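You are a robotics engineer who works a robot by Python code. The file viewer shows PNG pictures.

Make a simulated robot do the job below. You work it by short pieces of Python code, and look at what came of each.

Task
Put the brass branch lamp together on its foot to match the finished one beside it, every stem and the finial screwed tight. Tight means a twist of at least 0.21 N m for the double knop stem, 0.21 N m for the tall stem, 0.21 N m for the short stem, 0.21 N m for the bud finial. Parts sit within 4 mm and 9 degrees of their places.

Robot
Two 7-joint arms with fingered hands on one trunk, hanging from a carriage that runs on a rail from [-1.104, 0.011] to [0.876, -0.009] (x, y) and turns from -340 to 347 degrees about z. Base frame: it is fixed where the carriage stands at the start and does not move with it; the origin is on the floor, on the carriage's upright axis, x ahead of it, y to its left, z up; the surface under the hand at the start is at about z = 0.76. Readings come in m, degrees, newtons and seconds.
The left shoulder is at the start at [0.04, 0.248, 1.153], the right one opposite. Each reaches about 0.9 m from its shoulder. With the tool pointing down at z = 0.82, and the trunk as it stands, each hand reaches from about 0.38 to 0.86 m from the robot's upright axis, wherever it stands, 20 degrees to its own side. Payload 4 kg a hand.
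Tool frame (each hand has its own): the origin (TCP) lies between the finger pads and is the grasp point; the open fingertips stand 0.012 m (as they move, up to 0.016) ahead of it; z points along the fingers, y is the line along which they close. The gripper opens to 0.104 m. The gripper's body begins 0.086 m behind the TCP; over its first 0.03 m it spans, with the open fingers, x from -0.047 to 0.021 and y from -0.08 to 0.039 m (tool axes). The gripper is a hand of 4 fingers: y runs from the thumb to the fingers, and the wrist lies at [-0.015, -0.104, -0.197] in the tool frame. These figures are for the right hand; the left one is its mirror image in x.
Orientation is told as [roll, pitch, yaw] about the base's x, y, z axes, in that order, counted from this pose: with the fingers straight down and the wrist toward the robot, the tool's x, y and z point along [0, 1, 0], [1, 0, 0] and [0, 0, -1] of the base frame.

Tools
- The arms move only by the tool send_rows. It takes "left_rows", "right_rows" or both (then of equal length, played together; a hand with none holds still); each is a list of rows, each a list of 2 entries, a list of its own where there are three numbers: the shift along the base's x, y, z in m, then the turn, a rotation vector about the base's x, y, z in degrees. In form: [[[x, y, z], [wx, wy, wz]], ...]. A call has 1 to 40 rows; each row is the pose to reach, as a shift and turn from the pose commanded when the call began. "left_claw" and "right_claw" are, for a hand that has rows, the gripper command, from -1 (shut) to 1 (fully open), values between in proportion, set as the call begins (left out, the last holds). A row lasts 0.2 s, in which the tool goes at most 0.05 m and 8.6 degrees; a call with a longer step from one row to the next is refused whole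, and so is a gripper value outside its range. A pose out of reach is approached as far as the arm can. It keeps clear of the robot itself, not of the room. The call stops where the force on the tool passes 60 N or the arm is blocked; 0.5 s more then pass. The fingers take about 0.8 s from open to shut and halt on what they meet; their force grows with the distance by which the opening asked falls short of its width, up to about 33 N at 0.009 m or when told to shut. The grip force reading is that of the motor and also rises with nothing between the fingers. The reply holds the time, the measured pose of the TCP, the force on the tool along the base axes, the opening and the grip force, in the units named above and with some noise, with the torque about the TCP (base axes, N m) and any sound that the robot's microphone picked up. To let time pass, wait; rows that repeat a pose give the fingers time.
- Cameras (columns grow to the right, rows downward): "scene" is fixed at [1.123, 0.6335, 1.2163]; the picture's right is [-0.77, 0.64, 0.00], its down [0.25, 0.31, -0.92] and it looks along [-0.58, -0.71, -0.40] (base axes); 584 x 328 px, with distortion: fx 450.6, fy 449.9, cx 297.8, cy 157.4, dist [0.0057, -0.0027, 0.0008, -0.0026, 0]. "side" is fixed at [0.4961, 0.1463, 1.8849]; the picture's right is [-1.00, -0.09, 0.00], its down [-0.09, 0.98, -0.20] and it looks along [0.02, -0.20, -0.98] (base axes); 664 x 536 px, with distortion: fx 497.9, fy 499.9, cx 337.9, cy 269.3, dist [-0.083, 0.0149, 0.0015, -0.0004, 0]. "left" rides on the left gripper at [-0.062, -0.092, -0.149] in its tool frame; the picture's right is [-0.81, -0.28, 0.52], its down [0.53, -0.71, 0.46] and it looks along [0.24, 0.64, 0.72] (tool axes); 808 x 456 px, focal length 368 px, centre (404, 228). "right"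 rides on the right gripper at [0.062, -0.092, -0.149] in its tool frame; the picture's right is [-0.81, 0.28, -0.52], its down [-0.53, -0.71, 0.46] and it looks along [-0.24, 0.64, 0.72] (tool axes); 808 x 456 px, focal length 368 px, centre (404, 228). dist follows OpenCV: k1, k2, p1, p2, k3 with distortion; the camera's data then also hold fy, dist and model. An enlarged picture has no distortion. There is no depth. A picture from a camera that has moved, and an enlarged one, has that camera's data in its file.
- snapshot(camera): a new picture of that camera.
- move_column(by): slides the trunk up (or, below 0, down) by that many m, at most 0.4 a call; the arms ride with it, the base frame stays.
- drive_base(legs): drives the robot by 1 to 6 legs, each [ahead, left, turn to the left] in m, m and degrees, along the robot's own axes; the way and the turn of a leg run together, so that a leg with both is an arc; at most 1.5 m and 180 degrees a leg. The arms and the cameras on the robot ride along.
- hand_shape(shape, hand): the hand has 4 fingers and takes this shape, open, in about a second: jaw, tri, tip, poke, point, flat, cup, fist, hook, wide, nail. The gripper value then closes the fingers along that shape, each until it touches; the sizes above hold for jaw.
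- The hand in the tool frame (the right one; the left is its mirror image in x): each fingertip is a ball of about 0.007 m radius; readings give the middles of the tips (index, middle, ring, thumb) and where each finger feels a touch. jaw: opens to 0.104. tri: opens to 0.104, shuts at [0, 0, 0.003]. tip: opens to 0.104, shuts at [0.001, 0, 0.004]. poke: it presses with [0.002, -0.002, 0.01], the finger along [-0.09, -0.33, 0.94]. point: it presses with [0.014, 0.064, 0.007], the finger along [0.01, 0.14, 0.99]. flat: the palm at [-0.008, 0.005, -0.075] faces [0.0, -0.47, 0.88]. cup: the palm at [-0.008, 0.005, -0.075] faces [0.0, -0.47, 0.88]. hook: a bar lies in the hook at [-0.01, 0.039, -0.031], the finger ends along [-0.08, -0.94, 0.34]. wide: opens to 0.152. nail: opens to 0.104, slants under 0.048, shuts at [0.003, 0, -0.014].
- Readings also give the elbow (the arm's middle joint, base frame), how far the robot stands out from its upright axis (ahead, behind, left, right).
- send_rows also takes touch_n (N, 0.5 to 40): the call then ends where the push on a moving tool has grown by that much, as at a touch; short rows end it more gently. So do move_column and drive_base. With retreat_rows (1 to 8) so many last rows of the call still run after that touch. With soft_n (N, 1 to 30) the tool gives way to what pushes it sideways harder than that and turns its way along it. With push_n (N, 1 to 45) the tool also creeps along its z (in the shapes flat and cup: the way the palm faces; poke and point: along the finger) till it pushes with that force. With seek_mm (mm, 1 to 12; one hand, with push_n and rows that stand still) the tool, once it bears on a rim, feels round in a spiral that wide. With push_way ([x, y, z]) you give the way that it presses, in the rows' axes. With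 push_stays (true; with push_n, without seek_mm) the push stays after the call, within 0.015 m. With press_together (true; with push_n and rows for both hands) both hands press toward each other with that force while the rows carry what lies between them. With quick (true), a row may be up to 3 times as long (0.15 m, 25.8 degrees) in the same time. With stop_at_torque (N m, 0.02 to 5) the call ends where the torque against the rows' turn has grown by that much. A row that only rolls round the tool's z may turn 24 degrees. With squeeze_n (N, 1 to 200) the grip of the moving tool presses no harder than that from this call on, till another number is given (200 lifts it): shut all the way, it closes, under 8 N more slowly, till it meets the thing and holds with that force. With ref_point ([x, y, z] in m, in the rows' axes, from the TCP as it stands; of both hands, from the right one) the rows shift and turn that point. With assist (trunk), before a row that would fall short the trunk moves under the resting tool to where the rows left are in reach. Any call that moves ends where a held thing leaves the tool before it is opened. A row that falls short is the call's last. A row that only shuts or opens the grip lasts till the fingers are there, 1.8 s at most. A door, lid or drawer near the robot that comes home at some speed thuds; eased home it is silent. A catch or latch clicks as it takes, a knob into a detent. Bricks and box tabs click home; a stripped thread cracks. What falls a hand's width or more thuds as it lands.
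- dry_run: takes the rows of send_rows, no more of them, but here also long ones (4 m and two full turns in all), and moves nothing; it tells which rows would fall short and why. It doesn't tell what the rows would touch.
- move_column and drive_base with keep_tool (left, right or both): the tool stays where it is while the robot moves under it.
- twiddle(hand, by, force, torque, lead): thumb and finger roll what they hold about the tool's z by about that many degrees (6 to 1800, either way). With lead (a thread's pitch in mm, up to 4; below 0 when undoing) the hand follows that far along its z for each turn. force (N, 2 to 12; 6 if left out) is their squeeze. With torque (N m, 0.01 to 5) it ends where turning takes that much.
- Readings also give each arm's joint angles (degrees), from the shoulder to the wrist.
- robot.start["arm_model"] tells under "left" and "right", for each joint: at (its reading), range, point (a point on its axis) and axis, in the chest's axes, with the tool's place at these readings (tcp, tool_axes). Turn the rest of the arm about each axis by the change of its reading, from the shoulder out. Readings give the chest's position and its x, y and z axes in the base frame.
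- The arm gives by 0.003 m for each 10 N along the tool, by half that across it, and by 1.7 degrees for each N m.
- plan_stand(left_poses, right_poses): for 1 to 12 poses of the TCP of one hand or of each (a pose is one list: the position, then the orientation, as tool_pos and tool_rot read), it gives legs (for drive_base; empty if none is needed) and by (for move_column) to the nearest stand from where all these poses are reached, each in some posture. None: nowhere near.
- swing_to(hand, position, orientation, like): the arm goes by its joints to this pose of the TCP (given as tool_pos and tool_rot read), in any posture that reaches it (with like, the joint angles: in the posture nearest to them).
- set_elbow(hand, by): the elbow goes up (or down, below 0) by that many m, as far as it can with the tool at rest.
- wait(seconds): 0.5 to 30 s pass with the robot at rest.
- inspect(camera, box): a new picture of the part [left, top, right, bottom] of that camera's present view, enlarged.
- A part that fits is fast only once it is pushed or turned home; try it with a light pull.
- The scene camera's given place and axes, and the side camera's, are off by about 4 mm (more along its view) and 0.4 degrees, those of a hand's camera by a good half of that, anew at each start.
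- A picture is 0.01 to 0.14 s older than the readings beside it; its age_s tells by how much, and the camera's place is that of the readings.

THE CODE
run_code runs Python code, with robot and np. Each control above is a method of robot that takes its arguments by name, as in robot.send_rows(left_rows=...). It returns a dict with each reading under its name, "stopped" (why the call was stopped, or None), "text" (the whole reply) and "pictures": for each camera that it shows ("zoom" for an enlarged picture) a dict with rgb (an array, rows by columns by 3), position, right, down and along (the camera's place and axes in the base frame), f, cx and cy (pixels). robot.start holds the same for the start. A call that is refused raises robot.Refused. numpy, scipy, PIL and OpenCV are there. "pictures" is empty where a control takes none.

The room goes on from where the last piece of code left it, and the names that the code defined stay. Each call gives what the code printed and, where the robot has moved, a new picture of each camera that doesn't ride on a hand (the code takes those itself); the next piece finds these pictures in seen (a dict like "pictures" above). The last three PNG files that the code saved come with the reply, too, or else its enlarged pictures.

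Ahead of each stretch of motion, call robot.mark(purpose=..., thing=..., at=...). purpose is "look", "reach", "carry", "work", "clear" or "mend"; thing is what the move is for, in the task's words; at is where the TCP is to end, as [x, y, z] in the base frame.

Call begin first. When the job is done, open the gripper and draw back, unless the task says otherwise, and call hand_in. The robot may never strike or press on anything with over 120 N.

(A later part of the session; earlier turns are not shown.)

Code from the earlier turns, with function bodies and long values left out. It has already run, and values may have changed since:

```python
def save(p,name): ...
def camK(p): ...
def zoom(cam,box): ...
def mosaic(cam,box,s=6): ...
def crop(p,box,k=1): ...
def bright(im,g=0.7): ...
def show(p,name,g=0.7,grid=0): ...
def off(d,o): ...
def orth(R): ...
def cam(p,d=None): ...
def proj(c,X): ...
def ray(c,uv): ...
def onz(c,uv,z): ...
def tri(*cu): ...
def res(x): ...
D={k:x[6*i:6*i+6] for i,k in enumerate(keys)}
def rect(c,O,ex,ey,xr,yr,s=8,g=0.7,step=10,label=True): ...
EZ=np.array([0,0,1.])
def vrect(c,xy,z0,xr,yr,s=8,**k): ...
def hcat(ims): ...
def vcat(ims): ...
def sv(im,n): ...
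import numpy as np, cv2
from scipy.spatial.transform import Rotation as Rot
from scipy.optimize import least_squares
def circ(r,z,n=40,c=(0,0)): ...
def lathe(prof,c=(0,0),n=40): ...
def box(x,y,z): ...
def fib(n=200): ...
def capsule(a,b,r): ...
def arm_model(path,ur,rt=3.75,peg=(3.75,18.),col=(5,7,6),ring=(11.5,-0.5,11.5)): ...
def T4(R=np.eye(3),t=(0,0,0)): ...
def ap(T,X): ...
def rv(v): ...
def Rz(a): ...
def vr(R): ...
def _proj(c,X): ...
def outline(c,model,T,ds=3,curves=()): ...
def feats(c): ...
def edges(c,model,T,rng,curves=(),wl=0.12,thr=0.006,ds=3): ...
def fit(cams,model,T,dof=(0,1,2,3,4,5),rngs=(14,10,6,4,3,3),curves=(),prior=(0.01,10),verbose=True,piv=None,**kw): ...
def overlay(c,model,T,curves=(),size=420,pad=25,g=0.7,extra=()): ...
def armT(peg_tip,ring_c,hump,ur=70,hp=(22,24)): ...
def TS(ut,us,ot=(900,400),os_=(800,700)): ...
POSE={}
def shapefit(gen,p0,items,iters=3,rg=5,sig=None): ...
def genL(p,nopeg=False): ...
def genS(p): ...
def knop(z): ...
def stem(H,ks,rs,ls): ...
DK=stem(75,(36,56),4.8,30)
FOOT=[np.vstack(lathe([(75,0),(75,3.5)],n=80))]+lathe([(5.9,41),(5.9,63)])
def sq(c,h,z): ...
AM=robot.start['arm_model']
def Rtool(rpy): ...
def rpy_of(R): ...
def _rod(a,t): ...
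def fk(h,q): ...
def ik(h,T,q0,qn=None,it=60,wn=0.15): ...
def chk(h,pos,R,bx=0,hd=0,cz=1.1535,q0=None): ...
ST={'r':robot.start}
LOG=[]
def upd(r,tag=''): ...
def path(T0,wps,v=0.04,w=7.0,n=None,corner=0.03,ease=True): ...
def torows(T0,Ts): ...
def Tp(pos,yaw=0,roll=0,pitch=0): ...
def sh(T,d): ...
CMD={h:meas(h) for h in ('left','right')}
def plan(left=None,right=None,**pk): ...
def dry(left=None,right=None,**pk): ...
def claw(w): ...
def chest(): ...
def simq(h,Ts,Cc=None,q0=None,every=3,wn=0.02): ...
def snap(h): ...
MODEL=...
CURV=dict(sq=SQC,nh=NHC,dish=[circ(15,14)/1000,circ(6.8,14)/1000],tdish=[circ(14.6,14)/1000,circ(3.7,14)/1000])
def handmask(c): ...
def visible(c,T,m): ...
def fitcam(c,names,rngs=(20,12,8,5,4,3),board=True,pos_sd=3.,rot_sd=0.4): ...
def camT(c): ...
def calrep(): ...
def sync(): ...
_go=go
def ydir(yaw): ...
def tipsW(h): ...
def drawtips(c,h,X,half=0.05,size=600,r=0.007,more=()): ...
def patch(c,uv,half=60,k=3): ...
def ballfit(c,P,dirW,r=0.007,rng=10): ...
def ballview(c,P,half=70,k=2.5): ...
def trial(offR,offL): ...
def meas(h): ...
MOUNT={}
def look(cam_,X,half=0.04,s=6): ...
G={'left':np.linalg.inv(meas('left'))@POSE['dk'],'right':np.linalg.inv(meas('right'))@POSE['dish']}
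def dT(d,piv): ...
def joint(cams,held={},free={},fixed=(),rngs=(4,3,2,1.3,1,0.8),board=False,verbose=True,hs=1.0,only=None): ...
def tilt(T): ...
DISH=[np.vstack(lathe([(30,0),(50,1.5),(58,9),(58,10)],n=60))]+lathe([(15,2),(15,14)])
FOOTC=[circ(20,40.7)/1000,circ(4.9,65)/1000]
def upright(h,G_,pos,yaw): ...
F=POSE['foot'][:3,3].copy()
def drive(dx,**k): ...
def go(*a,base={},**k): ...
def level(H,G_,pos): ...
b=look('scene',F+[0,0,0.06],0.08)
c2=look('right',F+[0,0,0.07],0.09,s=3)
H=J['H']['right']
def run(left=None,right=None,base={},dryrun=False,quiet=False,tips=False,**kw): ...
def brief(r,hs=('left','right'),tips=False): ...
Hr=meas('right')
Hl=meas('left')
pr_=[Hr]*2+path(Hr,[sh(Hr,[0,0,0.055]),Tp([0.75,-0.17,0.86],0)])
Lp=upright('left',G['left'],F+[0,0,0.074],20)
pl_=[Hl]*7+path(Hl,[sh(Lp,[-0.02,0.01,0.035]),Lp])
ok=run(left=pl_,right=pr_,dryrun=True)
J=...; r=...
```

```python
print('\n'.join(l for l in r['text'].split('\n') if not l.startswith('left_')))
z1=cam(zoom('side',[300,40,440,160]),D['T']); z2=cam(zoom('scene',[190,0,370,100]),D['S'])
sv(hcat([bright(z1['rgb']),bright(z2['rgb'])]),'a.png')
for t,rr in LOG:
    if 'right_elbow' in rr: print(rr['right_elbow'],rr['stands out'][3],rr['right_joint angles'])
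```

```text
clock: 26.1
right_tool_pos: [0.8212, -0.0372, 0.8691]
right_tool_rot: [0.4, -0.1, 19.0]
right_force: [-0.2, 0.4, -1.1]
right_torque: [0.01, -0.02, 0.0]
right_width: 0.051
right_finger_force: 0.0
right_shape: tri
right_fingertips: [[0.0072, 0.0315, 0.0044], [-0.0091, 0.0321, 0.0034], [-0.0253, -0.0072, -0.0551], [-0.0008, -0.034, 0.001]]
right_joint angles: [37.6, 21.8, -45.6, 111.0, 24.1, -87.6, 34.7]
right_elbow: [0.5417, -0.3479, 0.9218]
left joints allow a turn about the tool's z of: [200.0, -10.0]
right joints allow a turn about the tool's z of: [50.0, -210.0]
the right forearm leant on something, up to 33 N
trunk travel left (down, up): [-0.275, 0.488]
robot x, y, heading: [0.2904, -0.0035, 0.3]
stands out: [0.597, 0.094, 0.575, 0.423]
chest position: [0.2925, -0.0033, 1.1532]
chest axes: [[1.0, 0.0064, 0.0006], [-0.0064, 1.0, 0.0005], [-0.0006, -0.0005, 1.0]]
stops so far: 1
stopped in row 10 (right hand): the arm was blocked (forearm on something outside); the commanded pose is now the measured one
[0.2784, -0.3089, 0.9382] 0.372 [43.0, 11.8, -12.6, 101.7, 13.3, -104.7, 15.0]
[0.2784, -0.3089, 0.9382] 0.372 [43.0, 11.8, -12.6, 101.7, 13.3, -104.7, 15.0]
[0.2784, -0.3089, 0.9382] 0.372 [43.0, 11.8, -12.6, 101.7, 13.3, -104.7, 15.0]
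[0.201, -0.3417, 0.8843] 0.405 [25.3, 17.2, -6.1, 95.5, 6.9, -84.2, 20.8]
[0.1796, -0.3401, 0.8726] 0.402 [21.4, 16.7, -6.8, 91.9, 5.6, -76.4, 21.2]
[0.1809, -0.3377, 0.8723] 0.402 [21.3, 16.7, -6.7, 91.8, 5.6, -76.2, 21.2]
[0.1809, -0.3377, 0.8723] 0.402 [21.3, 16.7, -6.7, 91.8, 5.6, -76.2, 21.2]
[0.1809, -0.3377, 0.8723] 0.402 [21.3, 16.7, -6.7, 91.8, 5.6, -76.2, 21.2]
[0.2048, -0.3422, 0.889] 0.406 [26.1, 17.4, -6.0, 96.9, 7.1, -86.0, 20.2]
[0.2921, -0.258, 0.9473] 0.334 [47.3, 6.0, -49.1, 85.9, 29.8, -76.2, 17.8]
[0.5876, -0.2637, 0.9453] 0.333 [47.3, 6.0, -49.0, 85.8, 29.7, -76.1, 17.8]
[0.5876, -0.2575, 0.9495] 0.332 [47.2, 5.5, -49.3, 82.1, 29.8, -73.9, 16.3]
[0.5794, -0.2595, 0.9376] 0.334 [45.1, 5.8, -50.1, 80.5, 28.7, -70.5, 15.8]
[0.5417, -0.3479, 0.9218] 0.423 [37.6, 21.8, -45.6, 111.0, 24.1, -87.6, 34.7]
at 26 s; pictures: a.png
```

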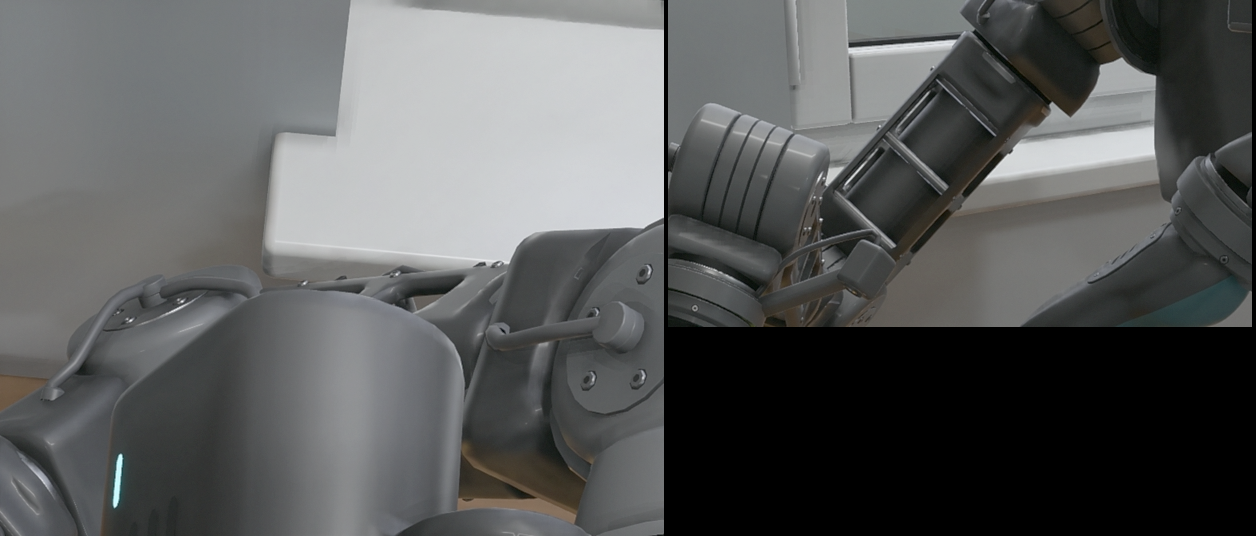

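```python
def swivel(h,q):
    _,P,_=fk(h,q); S,E,W=P[1],P[3],P[5]; n=(W-S)/np.linalg.norm(W-S); e=E-S-n*((E-S)@n); d=-EZ+n*(EZ@n); d/=np.linalg.norm(d); o=np.cross(d,n)*(1 if h=='right' else -1)
    return np.degrees(np.arctan2(e@o,e@d))
def dik(h,q0,Ts,W=np.ones(7),k=0.0,qn=None,sub=4):
    q=np.array(q0,float); rg=np.array(AM[h]['range']); qn=np.array(AM[h]['at']) if qn is None else qn; out=[]
    for T in Ts:
        for _ in range(sub):
            Fk,P,A=fk(h,q); e=np.r_[T[:3,3]-Fk[:3,3],0.3*Rot.from_matrix(T[:3,:3]@Fk[:3,:3].T).as_rotvec()]
            Jm=np.vstack([np.cross(A,Fk[:3,3]-P).T,0.3*A.T])*W; Ji=Jm.T@np.linalg.inv(Jm@Jm.T+1e-5*np.eye(6)); z=k*np.radians(qn-q)/sub
            q=np.clip(q+np.degrees(W*(Ji@e+z-Ji@(Jm@z))),rg[:,0],rg[:,1])
        out.append(q.copy())
    return np.array(out)
TR={}
for h in ('left','right'):
    qs=[]
    for t,rr in LOG:
        q=np.array(rr[h+'_joint angles'])
        if not qs or np.abs(q-qs[-1]).max()>3: qs.append(q)
    TR[h]=qs
    for qa,qb in zip(qs[:-1],qs[1:]):
        Ts=path(fk(h,qa)[0],[fk(h,qb)[0]])
        print(h,np.round(qb),'swivel %.1f -> %.1f'%(swivel(h,qa),swivel(h,qb)),'sim',[round(swivel(h,dik(h,qa,Ts,k=k)[-1]),1) for k in (0,0.03,0.1,0.3)])
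```

```text
left [  38.   23.  -55.  138.   29. -102.   42.] swivel 19.7 -> 43.3 sim [np.float64(19.5), np.float64(20.0), np.float64(20.8), np.float64(21.9)]
left [ 30.  29. -61. 134.  21. -88.  40.] swivel 43.3 -> 43.4 sim [np.float64(43.8), np.float64(40.6), np.float64(34.8), np.float64(26.0)]
left [  36.   24.  -55.  138.   28. -100.   40.] swivel 43.4 -> 42.8 sim [np.float64(43.2), np.float64(40.0), np.float64(34.2), np.float64(25.9)]
left [ 24.  53. -22. 140.  72. -82.  -0.] swivel 42.8 -> 56.1 sim [np.float64(59.1), np.float64(53.5), np.float64(42.7), np.float64(27.9)]
left [ 26.  52. -24. 139.  68. -83.   4.] swivel 56.1 -> 55.3 sim [np.float64(55.1), np.float64(52.9), np.float64(48.0), np.float64(36.7)]
right [ 25.  17.  -6.  96.   7. -84.  21.] swivel 17.2 -> 18.8 sim [np.float64(18.9), np.float64(18.9), np.float64(18.8), np.float64(18.7)]
right [ 21.  17.  -7.  92.   6. -76.  21.] swivel 18.8 -> 19.2 sim [np.float64(19.3), np.float64(19.3), np.float64(19.3), np.float64(19.4)]
right [ 26.  17.  -6.  97.   7. -86.  20.] swivel 19.2 -> 18.7 sim [np.float64(18.8), np.float64(18.8), np.float64(18.8), np.float64(18.8)]
right [ 47.   6. -49.  86.  30. -76.  18.] swivel 18.7 -> 37.7 sim [np.float64(15.7), np.float64(15.9), np.float64(16.1), np.float64(16.1)]
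right [ 47.   6. -49.  82.  30. -74.  16.] swivel 37.7 -> 37.7 sim [np.float64(37.8), np.float64(35.6), np.float64(31.2), np.float64(23.0)]
right [ 45.   6. -50.  80.  29. -70.  16.] swivel 37.7 -> 37.5 sim [np.float64(37.6), np.float64(34.7), np.float64(29.2), np.float64(20.3)]
right [ 38.  22. -46. 111.  24. -88.  35.] swivel 37.5 -> 40.9 sim [np.float64(38.8), np.float64(34.3), np.float64(27.1), np.float64(19.4)]
at 26 s; pictures: none, as the robot has not moved
```

```python
robot.mark(purpose='mend',thing='right elbow away from the window sill',at=ST['r']['right_tool_pos'])
r=upd(robot.set_elbow(hand='right',by=-0.04)); sync(); brief(r,['right']); print(swivel('right',r['right_joint angles']))
bx=0.291
for cz in (1.27,):
  for pos,rpy in (([0.42,-0.2,-0.05],[0,-30,10]),([0.45,-0.2,-0.08],[0,-25,15]),([0.45,-0.22,-0.02],[0,-35,15]),([0.48,-0.2,-0.08],[0,-20,10])):
    T=T4(Rtool(rpy),pos); Cc=T4(t=[bx,0,cz])
    Q=dik('right',r['right_joint angles'],path(fk('right',r['right_joint angles'])[0],[T])); _,P,_=fk('right',Q[-1])
    Tc=Cc@T@MOUNT['right']; c=dict(pos=Tc[:3,3],R=Tc[:3,:3].T,f=368.3,cx=404,cy=228)
    print(pos,rpy,np.round(Q[-1]),'elbow',ap(Cc,P[3]),'min y',min(fk('right',q)[1][3][1] for q in Q).round(3),'lamp px',np.round(proj(c,[F+[0,0,0.07],F+[0,0,0.15],F+[0,0,0.32]])).tolist())
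```

```text
t=27.2  {'the right forearm leant ': '', 'stands out': [0.596, 0.094, 0.574, 0.363], 'chest position': [0.2925, -0.0029, 1.1525], 'stops so far': 1}
  right tool_pos=[0.8203,-0.0397,0.8685] tool_rot=[0.4,0.0,19.0] force=[0.0,-0.8,-0.2] torque=[-0.04,0.03,0.02] width=0.051 finger_force=0.0 joint angles=[28.2,11.1,-34.2,111.0,14.2,-91.9,22.3] elbow=[0.5086,-0.2943,0.8809]
24.473582542554606
[0.42, -0.2, -0.05] [0, -30, 10] [  23.   25.   -2.  144.   26. -105.   23.] elbow [ 0.4748 -0.3832  1.0105] min y -0.383 lamp px [[60.0, 323.0], [80.0, 277.0], [133.0, 160.0]]
[0.45, -0.2, -0.08] [0, -25, 15] [ 22.  26.  -2. 144.  32. -99.  19.] elbow [ 0.4709 -0.3882  1.0111] min y -0.388 lamp px [[96.0, 291.0], [114.0, 247.0], [162.0, 128.0]]
[0.45, -0.22, -0.02] [0, -35, 15] [ 26.  26.   6. 144.  36. -96.  17.] elbow [ 0.4841 -0.3917  1.0206] min y -0.392 lamp px [[11.0, 370.0], [35.0, 321.0], [95.0, 199.0]]
[0.48, -0.2, -0.08] [0, -20, 10] [  30.   23.   -8.  140.   26. -106.   21.] elbow [ 0.5093 -0.3726  1.0271] min y -0.373 lamp px [[68.0, 282.0], [80.0, 238.0], [114.0, 109.0]]
at 27 s; pictures: scene, side
```

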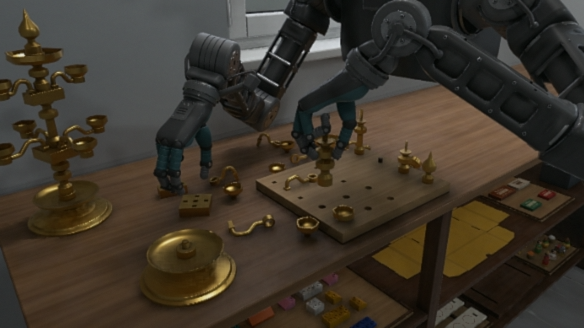

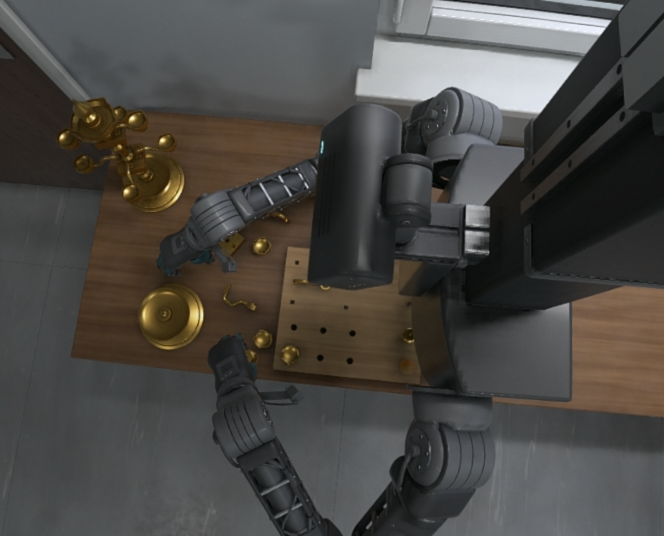

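```python
cz=1.27
def parkcost(q):
    T,P,_=fk('right',q); Cc=T4(t=[bx,0,cz]); Tc=Cc@T@MOUNT['right']; c=dict(pos=Tc[:3,3],R=Tc[:3,:3].T,f=368.3,cx=404,cy=228)
    uv=proj(c,F+[0,0,0.17])
    return np.r_[(uv-[150,230])/30,(P[3][1]+0.275)/0.005,(T[:3,3]-[0.43,-0.2,-0.04])/[0.03,0.03,0.015],(q-np.array([25,6,-15,130,10,-85,15]))/[30,10,30,15,60,20,60]]
rg=np.array(AM['right']['range']); s=least_squares(parkcost,[25,6,-15,130,10,-85,15],bounds=(rg[:,0]+8,rg[:,1]-8)); qpark=s.x
T,P,_=fk('right',qpark); print(np.round(qpark),T[:3,3],rpy_of(T[:3,:3]),'elbow',P[3],'wrist',P[5],s.fun[:2]*30+[150,230])
q0=np.array(ST['r']['right_joint angles']); print([np.round(fk('right',q0+(qpark-q0)*t)[1][3],3).tolist() for t in (0,.25,.5,.75,1)])
def iksw(h,T,Cc,sw,q0=None):
    Tl=np.linalg.inv(Cc)@T; rg=np.array(AM[h]['range']); best=None
    for qi in ([q0] if q0 is not None else [[30,25,-30,100,20,-80,15],[30,40,-30,100,90,-60,-60],[30,40,-30,100,-60,-60,90]]):
        def f(q):
            Fk=fk(h,q)[0]; return np.r_[(Fk[:3,3]-Tl[:3,3])*1000,vr(Fk[:3,:3]@Tl[:3,:3].T)*3,(swivel(h,q)-sw)*0.05]
        s=least_squares(f,np.clip(qi,rg[:,0]+3.1,rg[:,1]-3.1),bounds=(rg[:,0]+3,rg[:,1]-3))
        if best is None or s.cost<best.cost-1e-3: best=s
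    return best.x,np.linalg.norm(best.fun[:6]),ap(Cc,fk(h,best.x)[1])
def rep(nm,T,bx,sw=40,cz=1.27,h='left',hd=0):
    q,e,P=iksw(h,T,T4(Rz(hd),[bx,0,cz]),sw); print('%-10s bx %.2f'%(nm,bx),np.round(q),'e %.1f sw %.0f'%(e,swivel(h,q)),'elb',np.round(P[3],2),'wr',np.round(P[5],2))
for nm,pos,yaw,b_ in (('lamp',[0.888,0.065,0.87],20,0.29),('lamp',[0.888,0.065,0.87],-90,0.29),('lamp',[0.888,0.065,0.87],-150,0.29),('lamp',[0.888,0.065,0.87],-180,0.35),('lamp',[0.888,0.065,0.87],20,0.35),('top',[0.888,0.065,1.12],0,0.35),('top',[0.888,0.065,1.12],-150,0.35),
   ('sq',[0.78,-0.119,0.77],-34.5,0.29),('nh',[0.787,-0.214,0.77],-102,0.35),('nh',[0.787,-0.214,0.77],-102,0.45),('A1',[0.6,-0.035,0.81],-90,0.29),('A5',[0.66,-0.18,0.79],-109,0.35),('A6',[0.48,-0.32,0.79],-137,0.35),('A6',[0.48,-0.32,0.79],-137,0.2),('A2',[0.335,-0.12,0.79],-94,0.05),('c3',[0.454,-0.24,0.78],-70,0.15),('c2',[0.564,-0.135,0.78],-70,0.29),('tdish',[0.327,-0.21,0.775],-70,0.0),('c5',[0.605,0.126,0.80],-50,0.29)):
    rep(nm+' %d'%yaw,Tp(pos,yaw),b_)
```

```text
[  28.    3.   18.  136.   60. -103.  -53.] [ 0.4714 -0.1997 -0.0389] [-38.9458 -27.9658  79.6102] elbow [ 0.2184 -0.2754 -0.2714] wrist [ 0.3305 -0.3452  0.0559] [156.0332 239.7732]
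[[0.214, -0.294, -0.272], [0.217, -0.289, -0.27], [0.219, -0.284, -0.27], [0.219, -0.28, -0.27], [0.218, -0.275, -0.271]]
lamp 20    bx 0.29 [ 38.  13. -52.  86.   3. -86.  67.] e 0.0 sw 40 elb [0.54 0.3  1.03] wr [0.78 0.04 1.07]
lamp -90   bx 0.29 [ 47.  14. -41.  61.  71. -78. -66.] e 0.0 sw 40 elb [0.58 0.31 1.07] wr [0.9  0.17 1.07]
lamp -150  bx 0.29 [  69.   -8.  -48.   11.   69. -100. -135.] e 13.9 sw 40 elb [0.63 0.18 1.18] wr [0.97 0.11 1.07]
lamp -180  bx 0.35 [  64.   -2.  -66.   33.   76. -112. -146.] e 0.0 sw 59 elb [0.69 0.21 1.14] wr [0.99 0.05 1.07]
lamp 20    bx 0.35 [ 33.  18. -54.  98.   1. -92.  71.] e 0.0 sw 40 elb [0.58 0.32 1.01] wr [0.78 0.04 1.07]
top 0      bx 0.35 [  52.   16.  -40.  112.   23. -111.   47.] e 0.0 sw 40 elb [0.65 0.32 1.09] wr [0.78 0.08 1.32]
top -150   bx 0.35 [  83.   16.  -68.   61.  112. -112.  -96.] e 0.1 sw 69 elb [0.71 0.31 1.24] wr [0.99 0.1  1.32]
sq -34     bx 0.29 [ 34.   6. -67.  78.  14. -56.  33.] e 0.0 sw 40 elb [0.52 0.25 1.01] wr [ 0.7  -0.05  0.97]
nh -102    bx 0.35 [ 43. -12. -66.  49.  67. -58. -59.] e 0.0 sw 40 elb [0.61 0.16 1.05] wr [ 0.82 -0.11  0.97]
nh -102    bx 0.45 [ 35.  -2. -74.  74.  56. -57. -40.] e 0.0 sw 40 elb [0.68 0.21 1.01] wr [ 0.82 -0.11  0.97]
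A1 -90     bx 0.29 [ 19.  28. -60. 113.  48. -64. -30.] e 0.0 sw 40 elb [0.44 0.38 0.99] wr [0.62 0.07 1.01]
A5 -109    bx 0.35 [ 34.   4. -73.  85.  58. -63. -44.] e 0.0 sw 40 elb [0.58 0.24 1.  ] wr [ 0.71 -0.09  0.99]
A6 -137    bx 0.35 [  31.  -20.  -90.   69. -119.   62.  125.] e 10.9 sw 37 elb [0.54 0.11 1.02] wr [ 0.56 -0.24  0.99]
A6 -137    bx 0.20 [ 48. -20. -90.  54. -96.  57. 109.] e 25.8 sw 56 elb [0.46 0.11 1.07] wr [ 0.55 -0.22  0.99]
A2 -94     bx 0.05 [ 27.  17. -73. 103.  45. -59. -24.] e 0.0 sw 40 elb [0.24 0.32 0.99] wr [ 0.36 -0.02  0.99]
c3 -70     bx 0.15 [ 33.  -1. -83.  85.  24. -54.  15.] e 0.0 sw 40 elb [0.37 0.21 1.  ] wr [ 0.43 -0.14  0.98]
c2 -70     bx 0.29 [ 27.  17. -82. 106.  21. -56.  15.] e 0.0 sw 40 elb [0.48 0.32 0.99] wr [ 0.54 -0.03  0.98]
tdish -70  bx 0.00 [ 32.   3. -80.  87.  26. -54.  10.] e 0.0 sw 40 elb [0.22 0.23 1.  ] wr [ 0.31 -0.11  0.97]
c5 -50     bx 0.29 [-17.  40. -28. 128.  30. -55.  -9.] e 0.0 sw 40 elb [0.28 0.44 1.01] wr [0.55 0.22 1.  ]
at 27 s; pictures: none, as the robot has not moved
```

```python
RL=np.array([0.9824,-0.2502])
def envd(X):
    X=np.atleast_2d(X)
    def bx_(lo,hi): return np.linalg.norm(np.maximum(np.maximum(np.array(lo)-X,X-np.array(hi)),0),axis=1)
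    d=dict(sill=bx_([-1,-0.7,0.94],[0.512,-0.403,0.981]),wall=np.minimum(bx_([0.48,-1,0],[2,-0.455,3]),bx_([-1,-1,0],[2,-0.455,0.98])),window=bx_([-1,-1,0],[2,-0.53,3]),table=bx_([-0.6,-0.44,0.7],[1.11,0.185,0.782]))
    rr=np.linalg.norm(X[:,:2]-RL,axis=1)
    def cyl(r,z0,z1): return np.hypot(np.maximum(rr-r,0),np.maximum(np.maximum(z0-X[:,2],X[:,2]-z1),0))
    d['ref']=np.minimum.reduce([cyl(0.112,0.88,0.945),cyl(0.09,0.98,1.045),cyl(0.047,0.75,1.08),cyl(0.018,1.0,1.15),cyl(0.076,0.75,0.81)])
    for n in ('tall','short','fin'):
        if n in POSE and POSE[n][0,3]<0.5:
            p=POSE[n][:3,3]; d[n]=np.hypot(np.maximum(np.linalg.norm(X[:,:2]-p[:2],axis=1)-0.016,0),np.maximum(X[:,2]-p[2]-{'tall':.116,'short':.075,'fin':.074}[n],0))
    return d
def armballs(h,q,Cc):
    T,P,_=fk(h,q); T=Cc@T; P=ap(Cc,P); sx=1 if h=='right' else -1; B=[]
    for t in np.linspace(0.2,0.8,4): B.append((P[1]+(P[3]-P[1])*t,0.06,'upper'))
    B.append((P[3],0.075,'elbow'))
    for t in np.linspace(0.2,0.8,4): B.append((P[3]+(P[5]-P[3])*t,0.05,'fore'))
    B.append((P[5],0.058,'wrist'))
    for p,r_,n in (([-0.015,-0.07,-0.15],0.048,'cuff'),([-0.012,-0.025,-0.105],0.04,'palm'),([-0.012,0.015,-0.075],0.035,'knuckle'),([0.062,-0.095,-0.153],0.022,'cam')):
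        B.append((ap(T,np.array(p)*[sx,1,1]),r_,n))
    return B
def clearance(h,Q,Cc=None):
    Cc=chest() if Cc is None else Cc; best={}
    for i,q in enumerate(np.atleast_2d(Q)):
        B=armballs(h,q,Cc); d=envd(np.array([b[0] for b in B])); rs=np.array([b[1] for b in B])
        for k,v in d.items():
            j=np.argmin(v-rs)
            if k not in best or (v-rs)[j]<best[k][0]: best[k]=(round(float((v-rs)[j]),3),B[j][2],i)
    return {k:v for k,v in best.items() if v[0]<0.06}
def sim(h,poses,Cc=None,q0=None,B=None):
    Cc=chest() if Cc is None else Cc; q0=ST['r'][h+'_joint angles'] if q0 is None else q0
    Q=dik(h,q0,[np.linalg.inv(Cc)@T for T in poses]); P=ap(Cc,fk(h,Q[-1])[1]); e=np.linalg.norm((Cc@fk(h,Q[-1])[0])[:3,3]-poses[-1][:3,3])
    print('  sim',h,np.round(Q[-1]),'e %.3f sw %.0f'%(e,swivel(h,Q[-1])),'min j2 %.0f'%Q[:,1].min(),'elb',np.round(P[3],2),clearance(h,Q,Cc)); return Q
print('at the bump',clearance('right',[37.6,21.8,-45.6,111.0,24.1,-87.6,34.7]),'now',clearance('right',ST['r']['right_joint angles']))
def parkcost(q):
    T,P,_=fk('right',q); Cc=T4(t=[bx,0,cz]); Tc=Cc@T@MOUNT['right']; c=dict(pos=Tc[:3,3],R=Tc[:3,:3].T,f=368.3,cx=404,cy=228)
    uv=proj(c,F+[0,0,0.19])
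    return np.r_[(uv-[130,200])/[50,60],(P[3][1]+0.28)/0.01,(P[5][1]+0.22)/0.02,(T[:3,3]-[0.47,-0.18,-0.09])/[0.03,0.03,0.02],(q-np.array([25,6,-15,130,10,-85,15]))/[30,10,30,15,40,20,40]]
s=least_squares(parkcost,[25,6,-15,130,10,-85,15],bounds=(rg[:,0]+8,rg[:,1]-8)); qpark=s.x
T,P,_=fk('right',qpark); print(np.round(qpark),T[:3,3],rpy_of(T[:3,:3]),'elbow',P[3],'wrist',P[5],s.fun[:2]*[50,60]+[130,200])
q0=np.array(ST['r']['right_joint angles']); Cn=T4(t=[bx,0,cz])
print(clearance('right',[q0+(qpark-q0)*t for t in np.linspace(0,1,8)],Cn))
Q=sim('right',path(Cn@fk('right',q0)[0],[Cn@T]),Cn)
for b_ in (0,0.35,0.42): print(b_,clearance('right',qpark,T4(t=[b_,0,cz])))
```

```text
at the bump {'sill': (-0.012, 'elbow', 0), 'wall': (0.03, 'elbow', 0)} now {'sill': (0.048, 'elbow', 0), 'table': (0.024, 'elbow', 0)}
[  29.    6.   -7.  136.   15. -107.    1.] [ 0.4983 -0.1694 -0.0934] [ -4.4444 -18.8357  19.0019] elbow [ 0.2245 -0.2804 -0.2667] wrist [ 0.3443 -0.2221  0.0601] [128.7605 203.5883]
{'sill': (0.036, 'elbow', 0)}
  sim right [  32.   23.  -13.  136.   27. -101.   16.] e 0.000 sw 27 min j2 12 elb [ 0.52 -0.37  1.03] {'sill': (-0.014, 'elbow', 7), 'wall': (0.012, 'elbow', 8)}
0 {'sill': (0.05, 'elbow', 0)}
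0.35 {}
0.42 {}
at 27 s; pictures: none, as the robot has not moved
```

```python
Cc=chest(); Tk=Cc@fk('right',qpark)[0]
print(clearance('right',[q0+(qpark-q0)*t for t in np.linspace(0,1,8)],Cc))
robot.mark(purpose='clear',thing='drip dish',at=Tk[:3,3].tolist())
r=upd(robot.swing_to(hand='right',position=Tk[:3,3].tolist(),orientation=rpy_of(Tk[:3,:3]).tolist(),like=qpark.tolist())); sync(); brief(r,['right'])
cl_=clearance('right',r['right_joint angles'],sh(chest(),[0,0,0.09])); print(cl_)
if not r['stopped'] and all(v[0]>0.025 for v in cl_.values()):
    robot.mark(purpose='carry',thing='double knop stem',at=(F+[0,0,0.13]).tolist())
    r=upd(robot.move_column(by=0.115,keep_tool='left')); sync(); brief(r)
```

```text
{'sill': (0.048, 'elbow', 0), 'table': (0.024, 'elbow', 0)}
t=28.6 STOP: stopped (right hand): the arm was blocked (forearm on something outside); the commanded pose is now the measured one {'the right forearm leant ': '', 'stands out': [0.607, 0.094, 0.577, 0.42], 'chest position': [0.291, -0.0017, 1.1522], 'stops so far': 2}
  right tool_pos=[0.837,-0.0561,0.924] tool_rot=[-2.0,-8.1,20.7] force=[-0.4,-0.3,0.7] torque=[0.01,0.01,-0.02] width=0.051 finger_force=0.1 joint angles=[35.8,20.9,-38.1,116.1,20.4,-88.1,27.3] elbow=[0.536,-0.3464,0.9151]
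{'sill': (-0.01, 'elbow', 0), 'wall': (0.034, 'elbow', 0)}
at 29 s; pictures: scene, side
```

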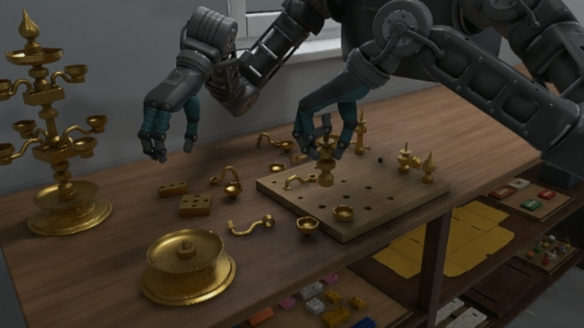

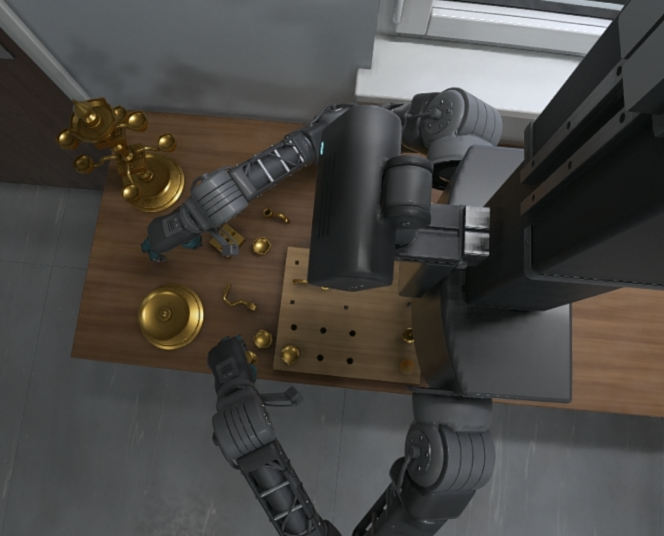

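```python
print([l for l in r['text'].split('\n') if 'leant' in l])
robot.mark(purpose='mend',thing='right elbow away from the window sill',at=ST['r']['right_tool_pos'])
r=upd(robot.set_elbow(hand='right',by=-0.05)); sync(); brief(r,['right']); print([l for l in r['text'].split('\n') if 'leant' in l or 'elbow' in l]); print(swivel('right',r['right_joint angles']))
Cn=sh(chest(),[0,0,0.115]); Hn=sh(meas('right'),[0,0,0.115])
print(clearance('right',r['right_joint angles'],Cn))
for tgt in (T4(Rtool([-4,-15,19]),[0.82,-0.11,1.07]),T4(Rtool([-4,-18,19]),[0.80,-0.17,1.12]),T4(Rtool([-4,-18,5]),[0.80,-0.17,1.12]),T4(Rtool([0,-10,0]),[0.80,-0.16,1.10])):
    Q=sim('right',path(Hn,[tgt]),Cn)
    Tc=tgt@MOUNT['right']; c=dict(pos=Tc[:3,3],R=Tc[:3,:3].T,f=368.3,cx=404,cy=228); print(np.round(proj(c,[F+[0,0,0.07],F+[0,0,0.15],F+[0,0,0.27]])).tolist())
```

```text
['the right forearm leant on something, up to 45 N']
t=29.9  {'the right forearm leant ': '', 'stands out': [0.608, 0.094, 0.574, 0.321], 'chest position': [0.2933, -0.0036, 1.1526], 'stops so far': 2}
  right tool_pos=[0.837,-0.0605,0.9237] tool_rot=[-2.2,-8.0,20.6] force=[0.1,-0.1,0.1] torque=[0.01,-0.04,-0.01] width=0.051 finger_force=0.1 joint angles=[24.8,2.9,-24.0,116.2,6.4,-92.8,8.2] elbow=[0.495,-0.2535,0.8695]
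['left_elbow: [0.4461, 0.4916, 0.9733]', 'right_elbow: [0.495, -0.2535, 0.8695]', 'the right forearm leant on something, up to 8 N']
12.350363013107835
{}
  sim right [ 20.   8. -19. 127.   7. -91.   7.] e 0.000 sw 14 min j2 4 elb [ 0.47 -0.29  0.97] {'sill': (0.042, 'elbow', 3)}
[[152.0, 251.0], [177.0, 202.0], [228.0, 98.0]]
  sim right [ 21.  11.  -9. 135.  16. -97.   3.] e 0.000 sw 14 min j2 4 elb [ 0.48 -0.31  0.98] {'sill': (0.019, 'elbow', 6)}
[[107.0, 242.0], [127.0, 194.0], [167.0, 99.0]]
  sim right [  22.    9.  -16.  136.   -1. -101.   13.] e 0.000 sw 14 min j2 4 elb [ 0.48 -0.29  0.98] {'sill': (0.034, 'elbow', 6)}
[[31.0, 255.0], [45.0, 200.0], [74.0, 87.0]]
  sim right [  24.    6.  -16.  131.   -1. -107.   17.] e 0.000 sw 12 min j2 3 elb [ 0.49 -0.28  0.98] {'sill': (0.053, 'elbow', 5)}
[[78.0, 241.0], [81.0, 190.0], [85.0, 76.0]]
at 30 s; pictures: scene, side
```

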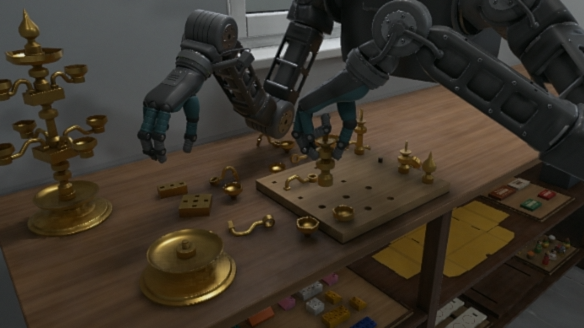

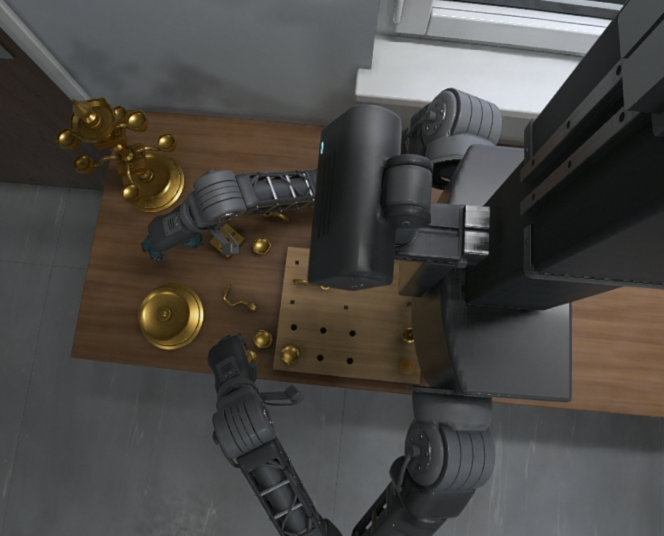

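```python
robot.mark(purpose='clear',thing='right hand away from the lamp',at=[0.80,-0.16,1.10])
r=upd(robot.move_column(by=0.115,keep_tool='left')); sync(); brief(r); print(swivel('right',r['right_joint angles']),clearance('right',r['right_joint angles']))
tgt=T4(Rtool([0,-10,0]),[0.80,-0.16,1.10]); H=meas('right'); mid=path(H,[tgt],n=5,ease=False)[1]
if not r['stopped'] and swivel('right',r['right_joint angles'])<17:
    p_=path(H,[mid],v=0.02); sim('right',p_); r=run(right=p_); print(swivel('right',r['right_joint angles']))
    if not r['stopped'] and swivel('right',r['right_joint angles'])<16:
        p_=path(meas('right'),[tgt],v=0.02); sim('right',p_); r=run(right=p_); print(swivel('right',r['right_joint angles']),clearance('right',r['right_joint angles']))
```

```text
t=32.2  {'stands out': [0.607, 0.094, 0.578, 0.317], 'chest position': [0.2916, -0.0027, 1.2646], 'stops so far': 2}
  left tool_pos=[0.6705,0.1438,0.9426] tool_rot=[0.0,-0.1,-55.0] force=[-1.0,-0.2,-3.9] torque=[0.01,-0.01,0.02] width=0.0204 finger_force=20.1 joint angles=[11.0,53.0,-29.3,134.5,55.3,-68.1,-2.7] elbow=[0.3934,0.4944,1.0641]
  right tool_pos=[0.8359,-0.0592,1.0374] tool_rot=[-2.2,-8.0,20.6] force=[-0.5,0.3,-0.4] torque=[-0.01,0.03,-0.02] width=0.051 finger_force=0.2 joint angles=[24.8,2.3,-23.6,116.3,6.1,-93.1,7.7] elbow=[0.4943,-0.2483,0.9797]
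11.679525498558679 {}
  sim right [ 24.   4. -21. 123.   3. -98.  12.] e 0.000 sw 11 min j2 3 elb [ 0.49 -0.26  0.98] {}
   right rows 6 err mm [ 0.4 -0.4 -0.4] deg [-0.   0.2 -0.2]
t=33.8  {'right joints allow a tur': [60.0, -220.0], 'stands out': [0.591, 0.094, 0.578, 0.38], 'chest position': [0.2921, -0.0027, 1.2668], 'stops so far': 2}
  right tool_pos=[0.8207,-0.0995,1.0636] tool_rot=[-1.4,-8.7,12.2] force=[-0.7,-0.2,0.6] torque=[-0.01,-0.01,0.0] width=0.051 finger_force=0.1 joint angles=[28.0,13.5,-26.4,123.1,10.3,-97.7,22.0] elbow=[0.507,-0.3115,0.9979]
23.20592373602439
at 34 s; pictures: scene, side
```

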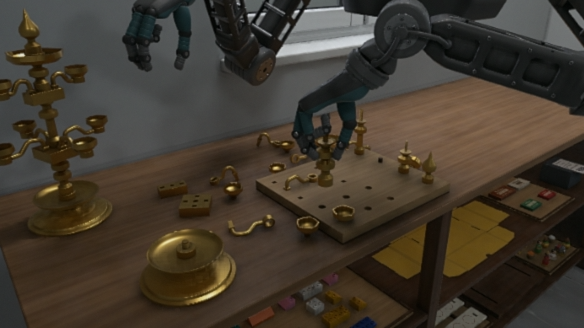

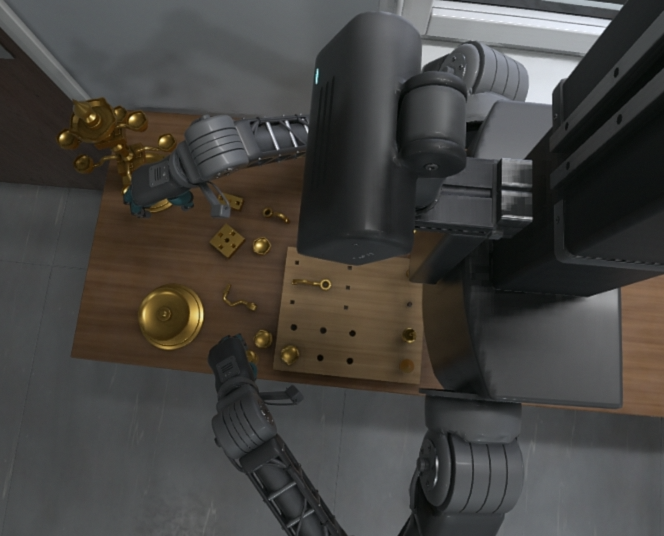

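```python
print([clearance('right',ST['r']['right_joint angles'],sh(chest(),[d,0,0])) for d in (0,0.07,-0.3)])
robot.mark(purpose='carry',thing='double knop stem',at=(F+[0,0,0.13]).tolist())
r=drive(0.07)
Hl=meas('left'); Lp=upright('left',G['left'],F+[0,0,0.073],5)
pl_=path(Hl,[sh(Lp,[-0.015,0.008,0.03]),Lp]); sim('left',pl_)
if run(left=pl_,dryrun=True):
    r=run(left=pl_)
    a=look('scene',F+[0,0,0.11],0.085); c1=look('left',F+[0,0,0.09],0.065,s=4); c2=look('right',F+[0,0,0.10],0.07,s=6)
    J=joint({'scene':a,'left':c1},held={'left':(DK,G['left'],(),(1,1,1,2,2,0))},fixed=['stud'],free={'dish':(1,1,1,1,1,0)})
    print(J['W']['left'][:3,3]-F,tilt(J['W']['left']))
    sv(hcat([drawtips(J['C'].get(k,c2),None,F+[0,0,0.1],0.07,size=560,more=[(DK,J['W']['left'],()),(MODEL['stud'],POSE['stud'],CURV['stud']),(DISH,J['P']['dish'],CURV['dish'])]) for k in ('scene','left','right')]),'a.png')
```

```text
[{'sill': (0.018, 'elbow', 0)}, {'sill': (0.039, 'elbow', 0)}, {'sill': (0.018, 'elbow', 0)}]
t=35.3  {'stands out': [0.591, 0.094, 0.578, 0.38], 'chest position': [0.3634, -0.0028, 1.2673], 'stops so far': 2}
  left tool_pos=[0.7423,0.1428,0.9421] tool_rot=[0.0,-0.1,-55.0] force=[0.9,0.1,-3.2] torque=[0.06,-0.04,-0.05] width=0.0202 finger_force=20.3 joint angles=[10.8,52.9,-29.4,134.3,55.1,-67.8,-2.9] elbow=[0.4651,0.4932,1.0697]
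  right tool_pos=[0.8914,-0.1004,1.0637] tool_rot=[-1.4,-8.7,12.3] force=[0.2,0.5,0.6] torque=[-0.03,-0.02,0.0] width=0.051 finger_force=0.0 joint angles=[28.0,13.5,-26.3,123.1,10.3,-97.7,21.9] elbow=[0.5767,-0.3146,0.9993]
  sim left [ 21.  17. -41. 107.   0. -85.  49.] e 0.000 sw 29 min j2 17 elb [0.54 0.32 0.98] {}
13 rows: every row is in reach
   left rows 13 err mm [-1.1 -0.6  0.6] deg [-0.2  0.1 -0.1]
t=38.3  {'left joints allow a turn': [230.0, -60.0], 'stands out': [0.591, 0.094, 0.397, 0.38], 'chest position': [0.3639, -0.0026, 1.2674], 'stops so far': 2}
  left tool_pos=[0.8841,0.0686,0.891] tool_rot=[-2.0,-0.8,4.9] force=[0.4,-0.2,-4.0] torque=[0.03,0.02,-0.03] width=0.0202 finger_force=20.3 joint angles=[21.6,17.0,-41.4,108.3,0.7,-85.9,48.9] elbow=[0.5378,0.3221,0.9827]
   scene/left 224/378 0.20 | scene/dish 382/452 0.16 | scene/stud 56/87 0.24 | left/left 118/263 0.17 | left/dish 311/483 0.12 | left/stud 0/94 -1.00
    h left [0.6 0.4 1.5 0.  0.  0. ] sd [0.3 0.5 0.4 0.1 0.1 0.1]
    g left [-0.1 -0.4 -1.6 -1.   0.6  0. ] sd [0.3 0.1 0.3 0.2 0.3 0. ]
    p dish [ 0.2 -1.  -1.2 -0.7 -1.1  0. ] sd [0.2 0.5 0.4 0.1 0.1 0. ]
[-0.0003 -0.0018  0.0736] [-0.   1.3]
at 38 s; pictures: scene, side, a.png
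```

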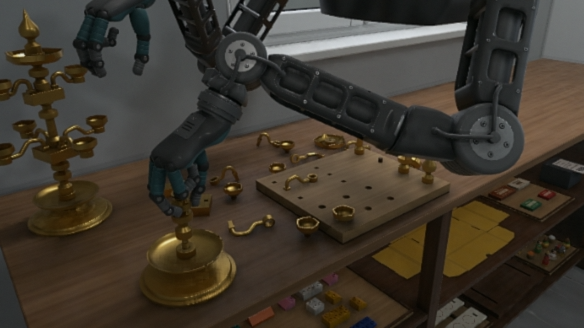

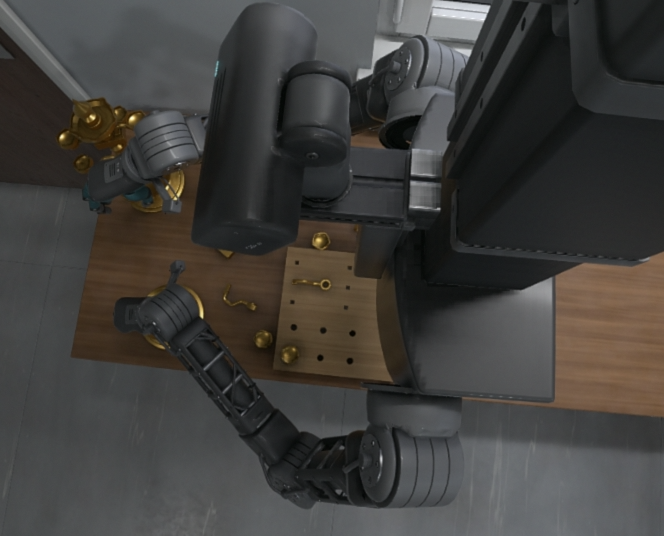

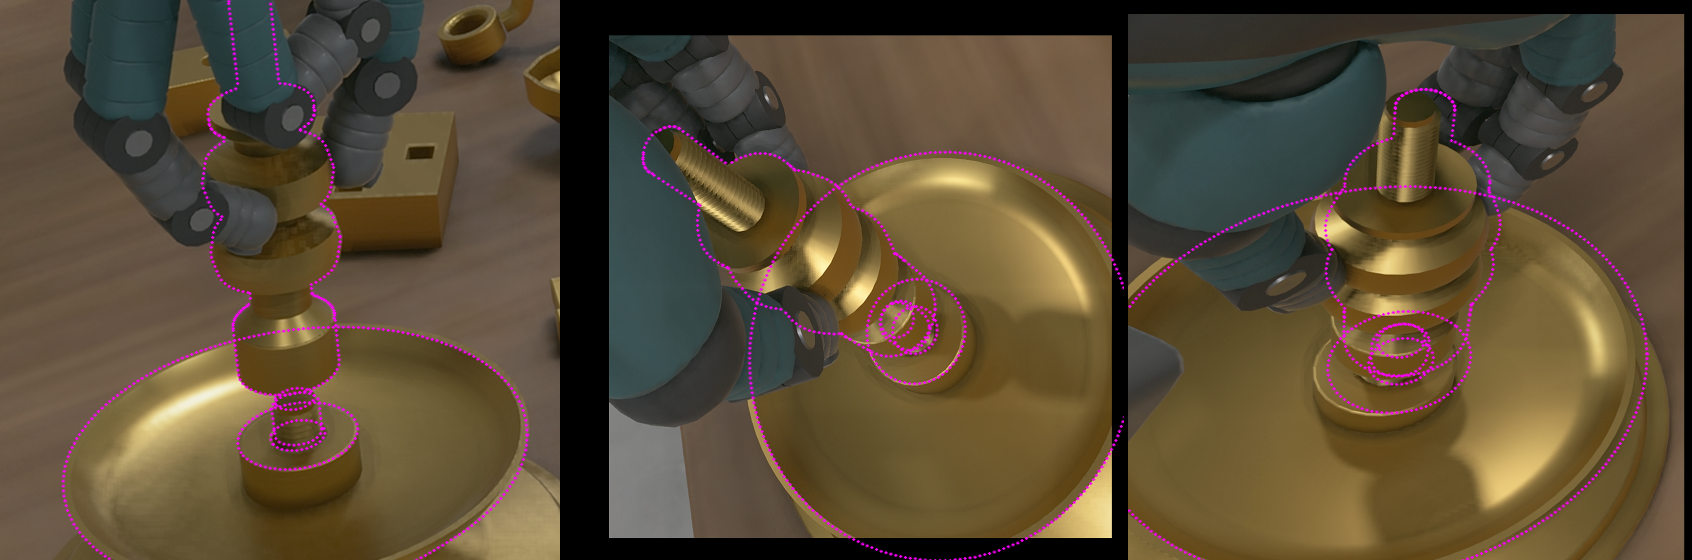

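```python
def genD(p): return [np.vstack(lathe([(30,0),(p[0],p[1]),(p[2],p[3]),(p[2],p[4])],n=60))]+lathe([(15,2),(15,14)])
c3_=dict(J['C']['left']); 
J=joint({'scene':a,'left':c1,'right':c2},held={'left':(DK,G['left'],(),(1,1,1,2,2,0))},fixed=['stud'],free={'dish':(1,1,1,1,1,0)},hs=2.5,rngs=(6,4,3,2,1.3,1,0.8),only={'stud':('scene',)})
print(J['W']['left'][:3,3]-F,tilt(J['W']['left']),J['P']['dish'][:3,3]-F)
sv(hcat([drawtips(J['C'][k],None,F+[0,0,0.075],0.035,size=560,more=[(DK,J['W']['left'],()),(MODEL['stud'],POSE['stud'],CURV['stud']),(DISH,J['P']['dish'],CURV['dish'][:1])]) for k in ('scene','left','right')]),'a.png')
```

```text
scene/left 223/376 0.18 | scene/dish 375/450 0.20 | scene/stud 56/87 0.24 | left/left 120/262 0.16 | left/dish 311/483 0.11 | right/left 114/265 0.23 | right/dish 303/598 0.12
    h left [ 0.9  0.8  1.9  0.1  0.1 -0. ] sd [0.3 0.6 0.5 0.1 0.1 0.1]
    h right [-1.4 -4.5  8.3  0.  -0.1  0. ] sd [0.6 0.7 0.7 0.1 0.1 0.1]
    g left [-0.1 -0.5 -1.5 -0.9  0.6  0. ] sd [0.2 0.1 0.3 0.2 0.2 0. ]
    p dish [ 0.3 -0.5 -1.  -0.8 -1.1  0. ] sd [0.2 0.6 0.4 0.1 0.1 0. ]
[-0.0001 -0.0013  0.074 ] [0.1 1.2] [ 0.0003 -0.0005  0.0397]
at 38 s; pictures: a.png
```

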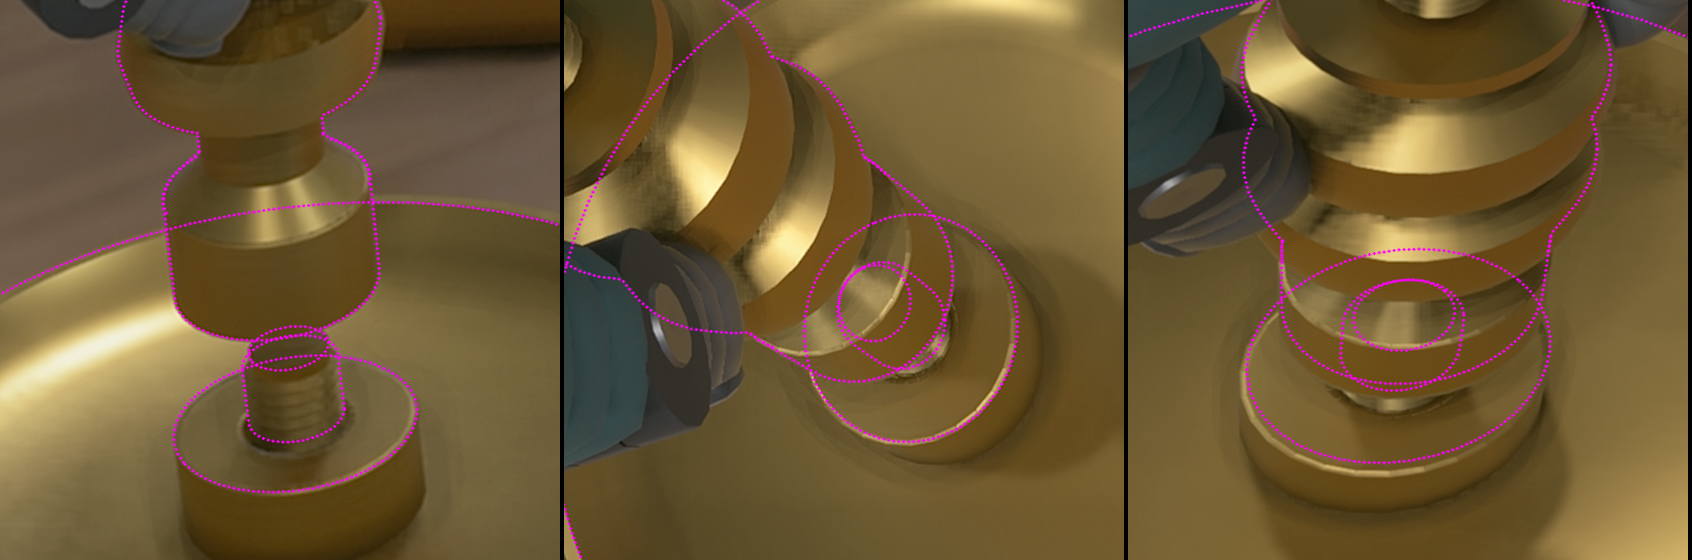

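```python
G['left']=J['G']['left']; H=J['H']['left']; POSE['dish']=T4(t=F+[0,0,0.0407])
p_=path(H,[level(H,G['left'],F+[0,0,0.070]),level(H,G['left'],F+[0,0,0.054])],n=10,ease=False,corner=0.001)
r=run(left=p_,base={'left':H},touch_n=4,tips=True)
def heldfit(name,X,sd=(1,1,1,2,2,0),fixed=(),free={},half=0.07,only=None,show_=True,h='left',view=0.04,cams=('scene','left'),**k):
    cs={c:look(c,X,half,s={'scene':6,'side':6,'left':4,'right':6}[c]) for c in cams}
    J=joint(cs,held={h:(MODEL[name],G[h],CURV.get(name,()),sd)},fixed=fixed,free=free,only=only,**k); J['raw']=cs
    print('  ',name,'rel F',np.round((J['W'][h][:3,3]-F)*1000,1),'tilt',tilt(J['W'][h]))
    if show_: sv(hcat([drawtips(J['C'][c],None,X,view,size=520,more=[(MODEL[name],J['W'][h],CURV.get(name,()))]+[(MODEL[n],J['P'][n],CURV.get(n,())) for n in J['P']]) for c in cs]),'a.png')
    return J
J=heldfit('dk',F+[0,0,0.10],fixed=['dish'],view=0.06)
```

```text
left rows 10 err mm [ 0.8 -0.8  6.7] deg [-0.1 -0.1  0. ]
t=40.4 STOP: stopped in row 8 (left hand): the force on the tool changed by as much as was asked; the commanded pose now lies on the row's line, as far along as th {'left joints allow a turn': [230.0, -60.0], 'stands out': [0.591, 0.094, 0.395, 0.38], 'chest position': [0.3639, -0.0029, 1.2673], 'stops so far': 2}
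  left tool_pos=[0.8858,0.0687,0.8797] tool_rot=[-0.9,-1.0,4.9] force=[-1.5,-1.7,-2.0] torque=[-0.01,0.0,-0.04] width=0.0201 finger_force=20.3 shape=tri fingertips=[[-0.0083,0.019,0.0043],[0.007,0.0143,0.0032],[0.0259,-0.0044,-0.0659],[0.0003,-0.0188,0.0025]] touch=[[-0.0075,0.0164,0.0035],[0.0049,0.0116,0.0041],None,[-0.0006,-0.0146,0.0034]] joint angles=[21.2,16.8,-42.4,106.8,-0.8,-84.7,49.2] elbow=[0.5363,0.3236,0.9776]
   scene/left 219/378 0.14 | scene/dish 300/408 0.26 | left/left 123/263 0.25 | left/dish 299/521 0.20
    h left [-0.6  0.8 -0.1  0.1  0.2 -0. ] sd [0.2 0.2 0.4 0.1 0.1 0.1]
    g left [-0.1  0.3 -0.2 -0.   0.3  0. ] sd [0.3 0.1 0.3 0.2 0.3 0. ]
   dk rel F [-0.2 -0.1 60.4] tilt [0.2 0.2]
at 40 s; pictures: scene, side, a.png
```

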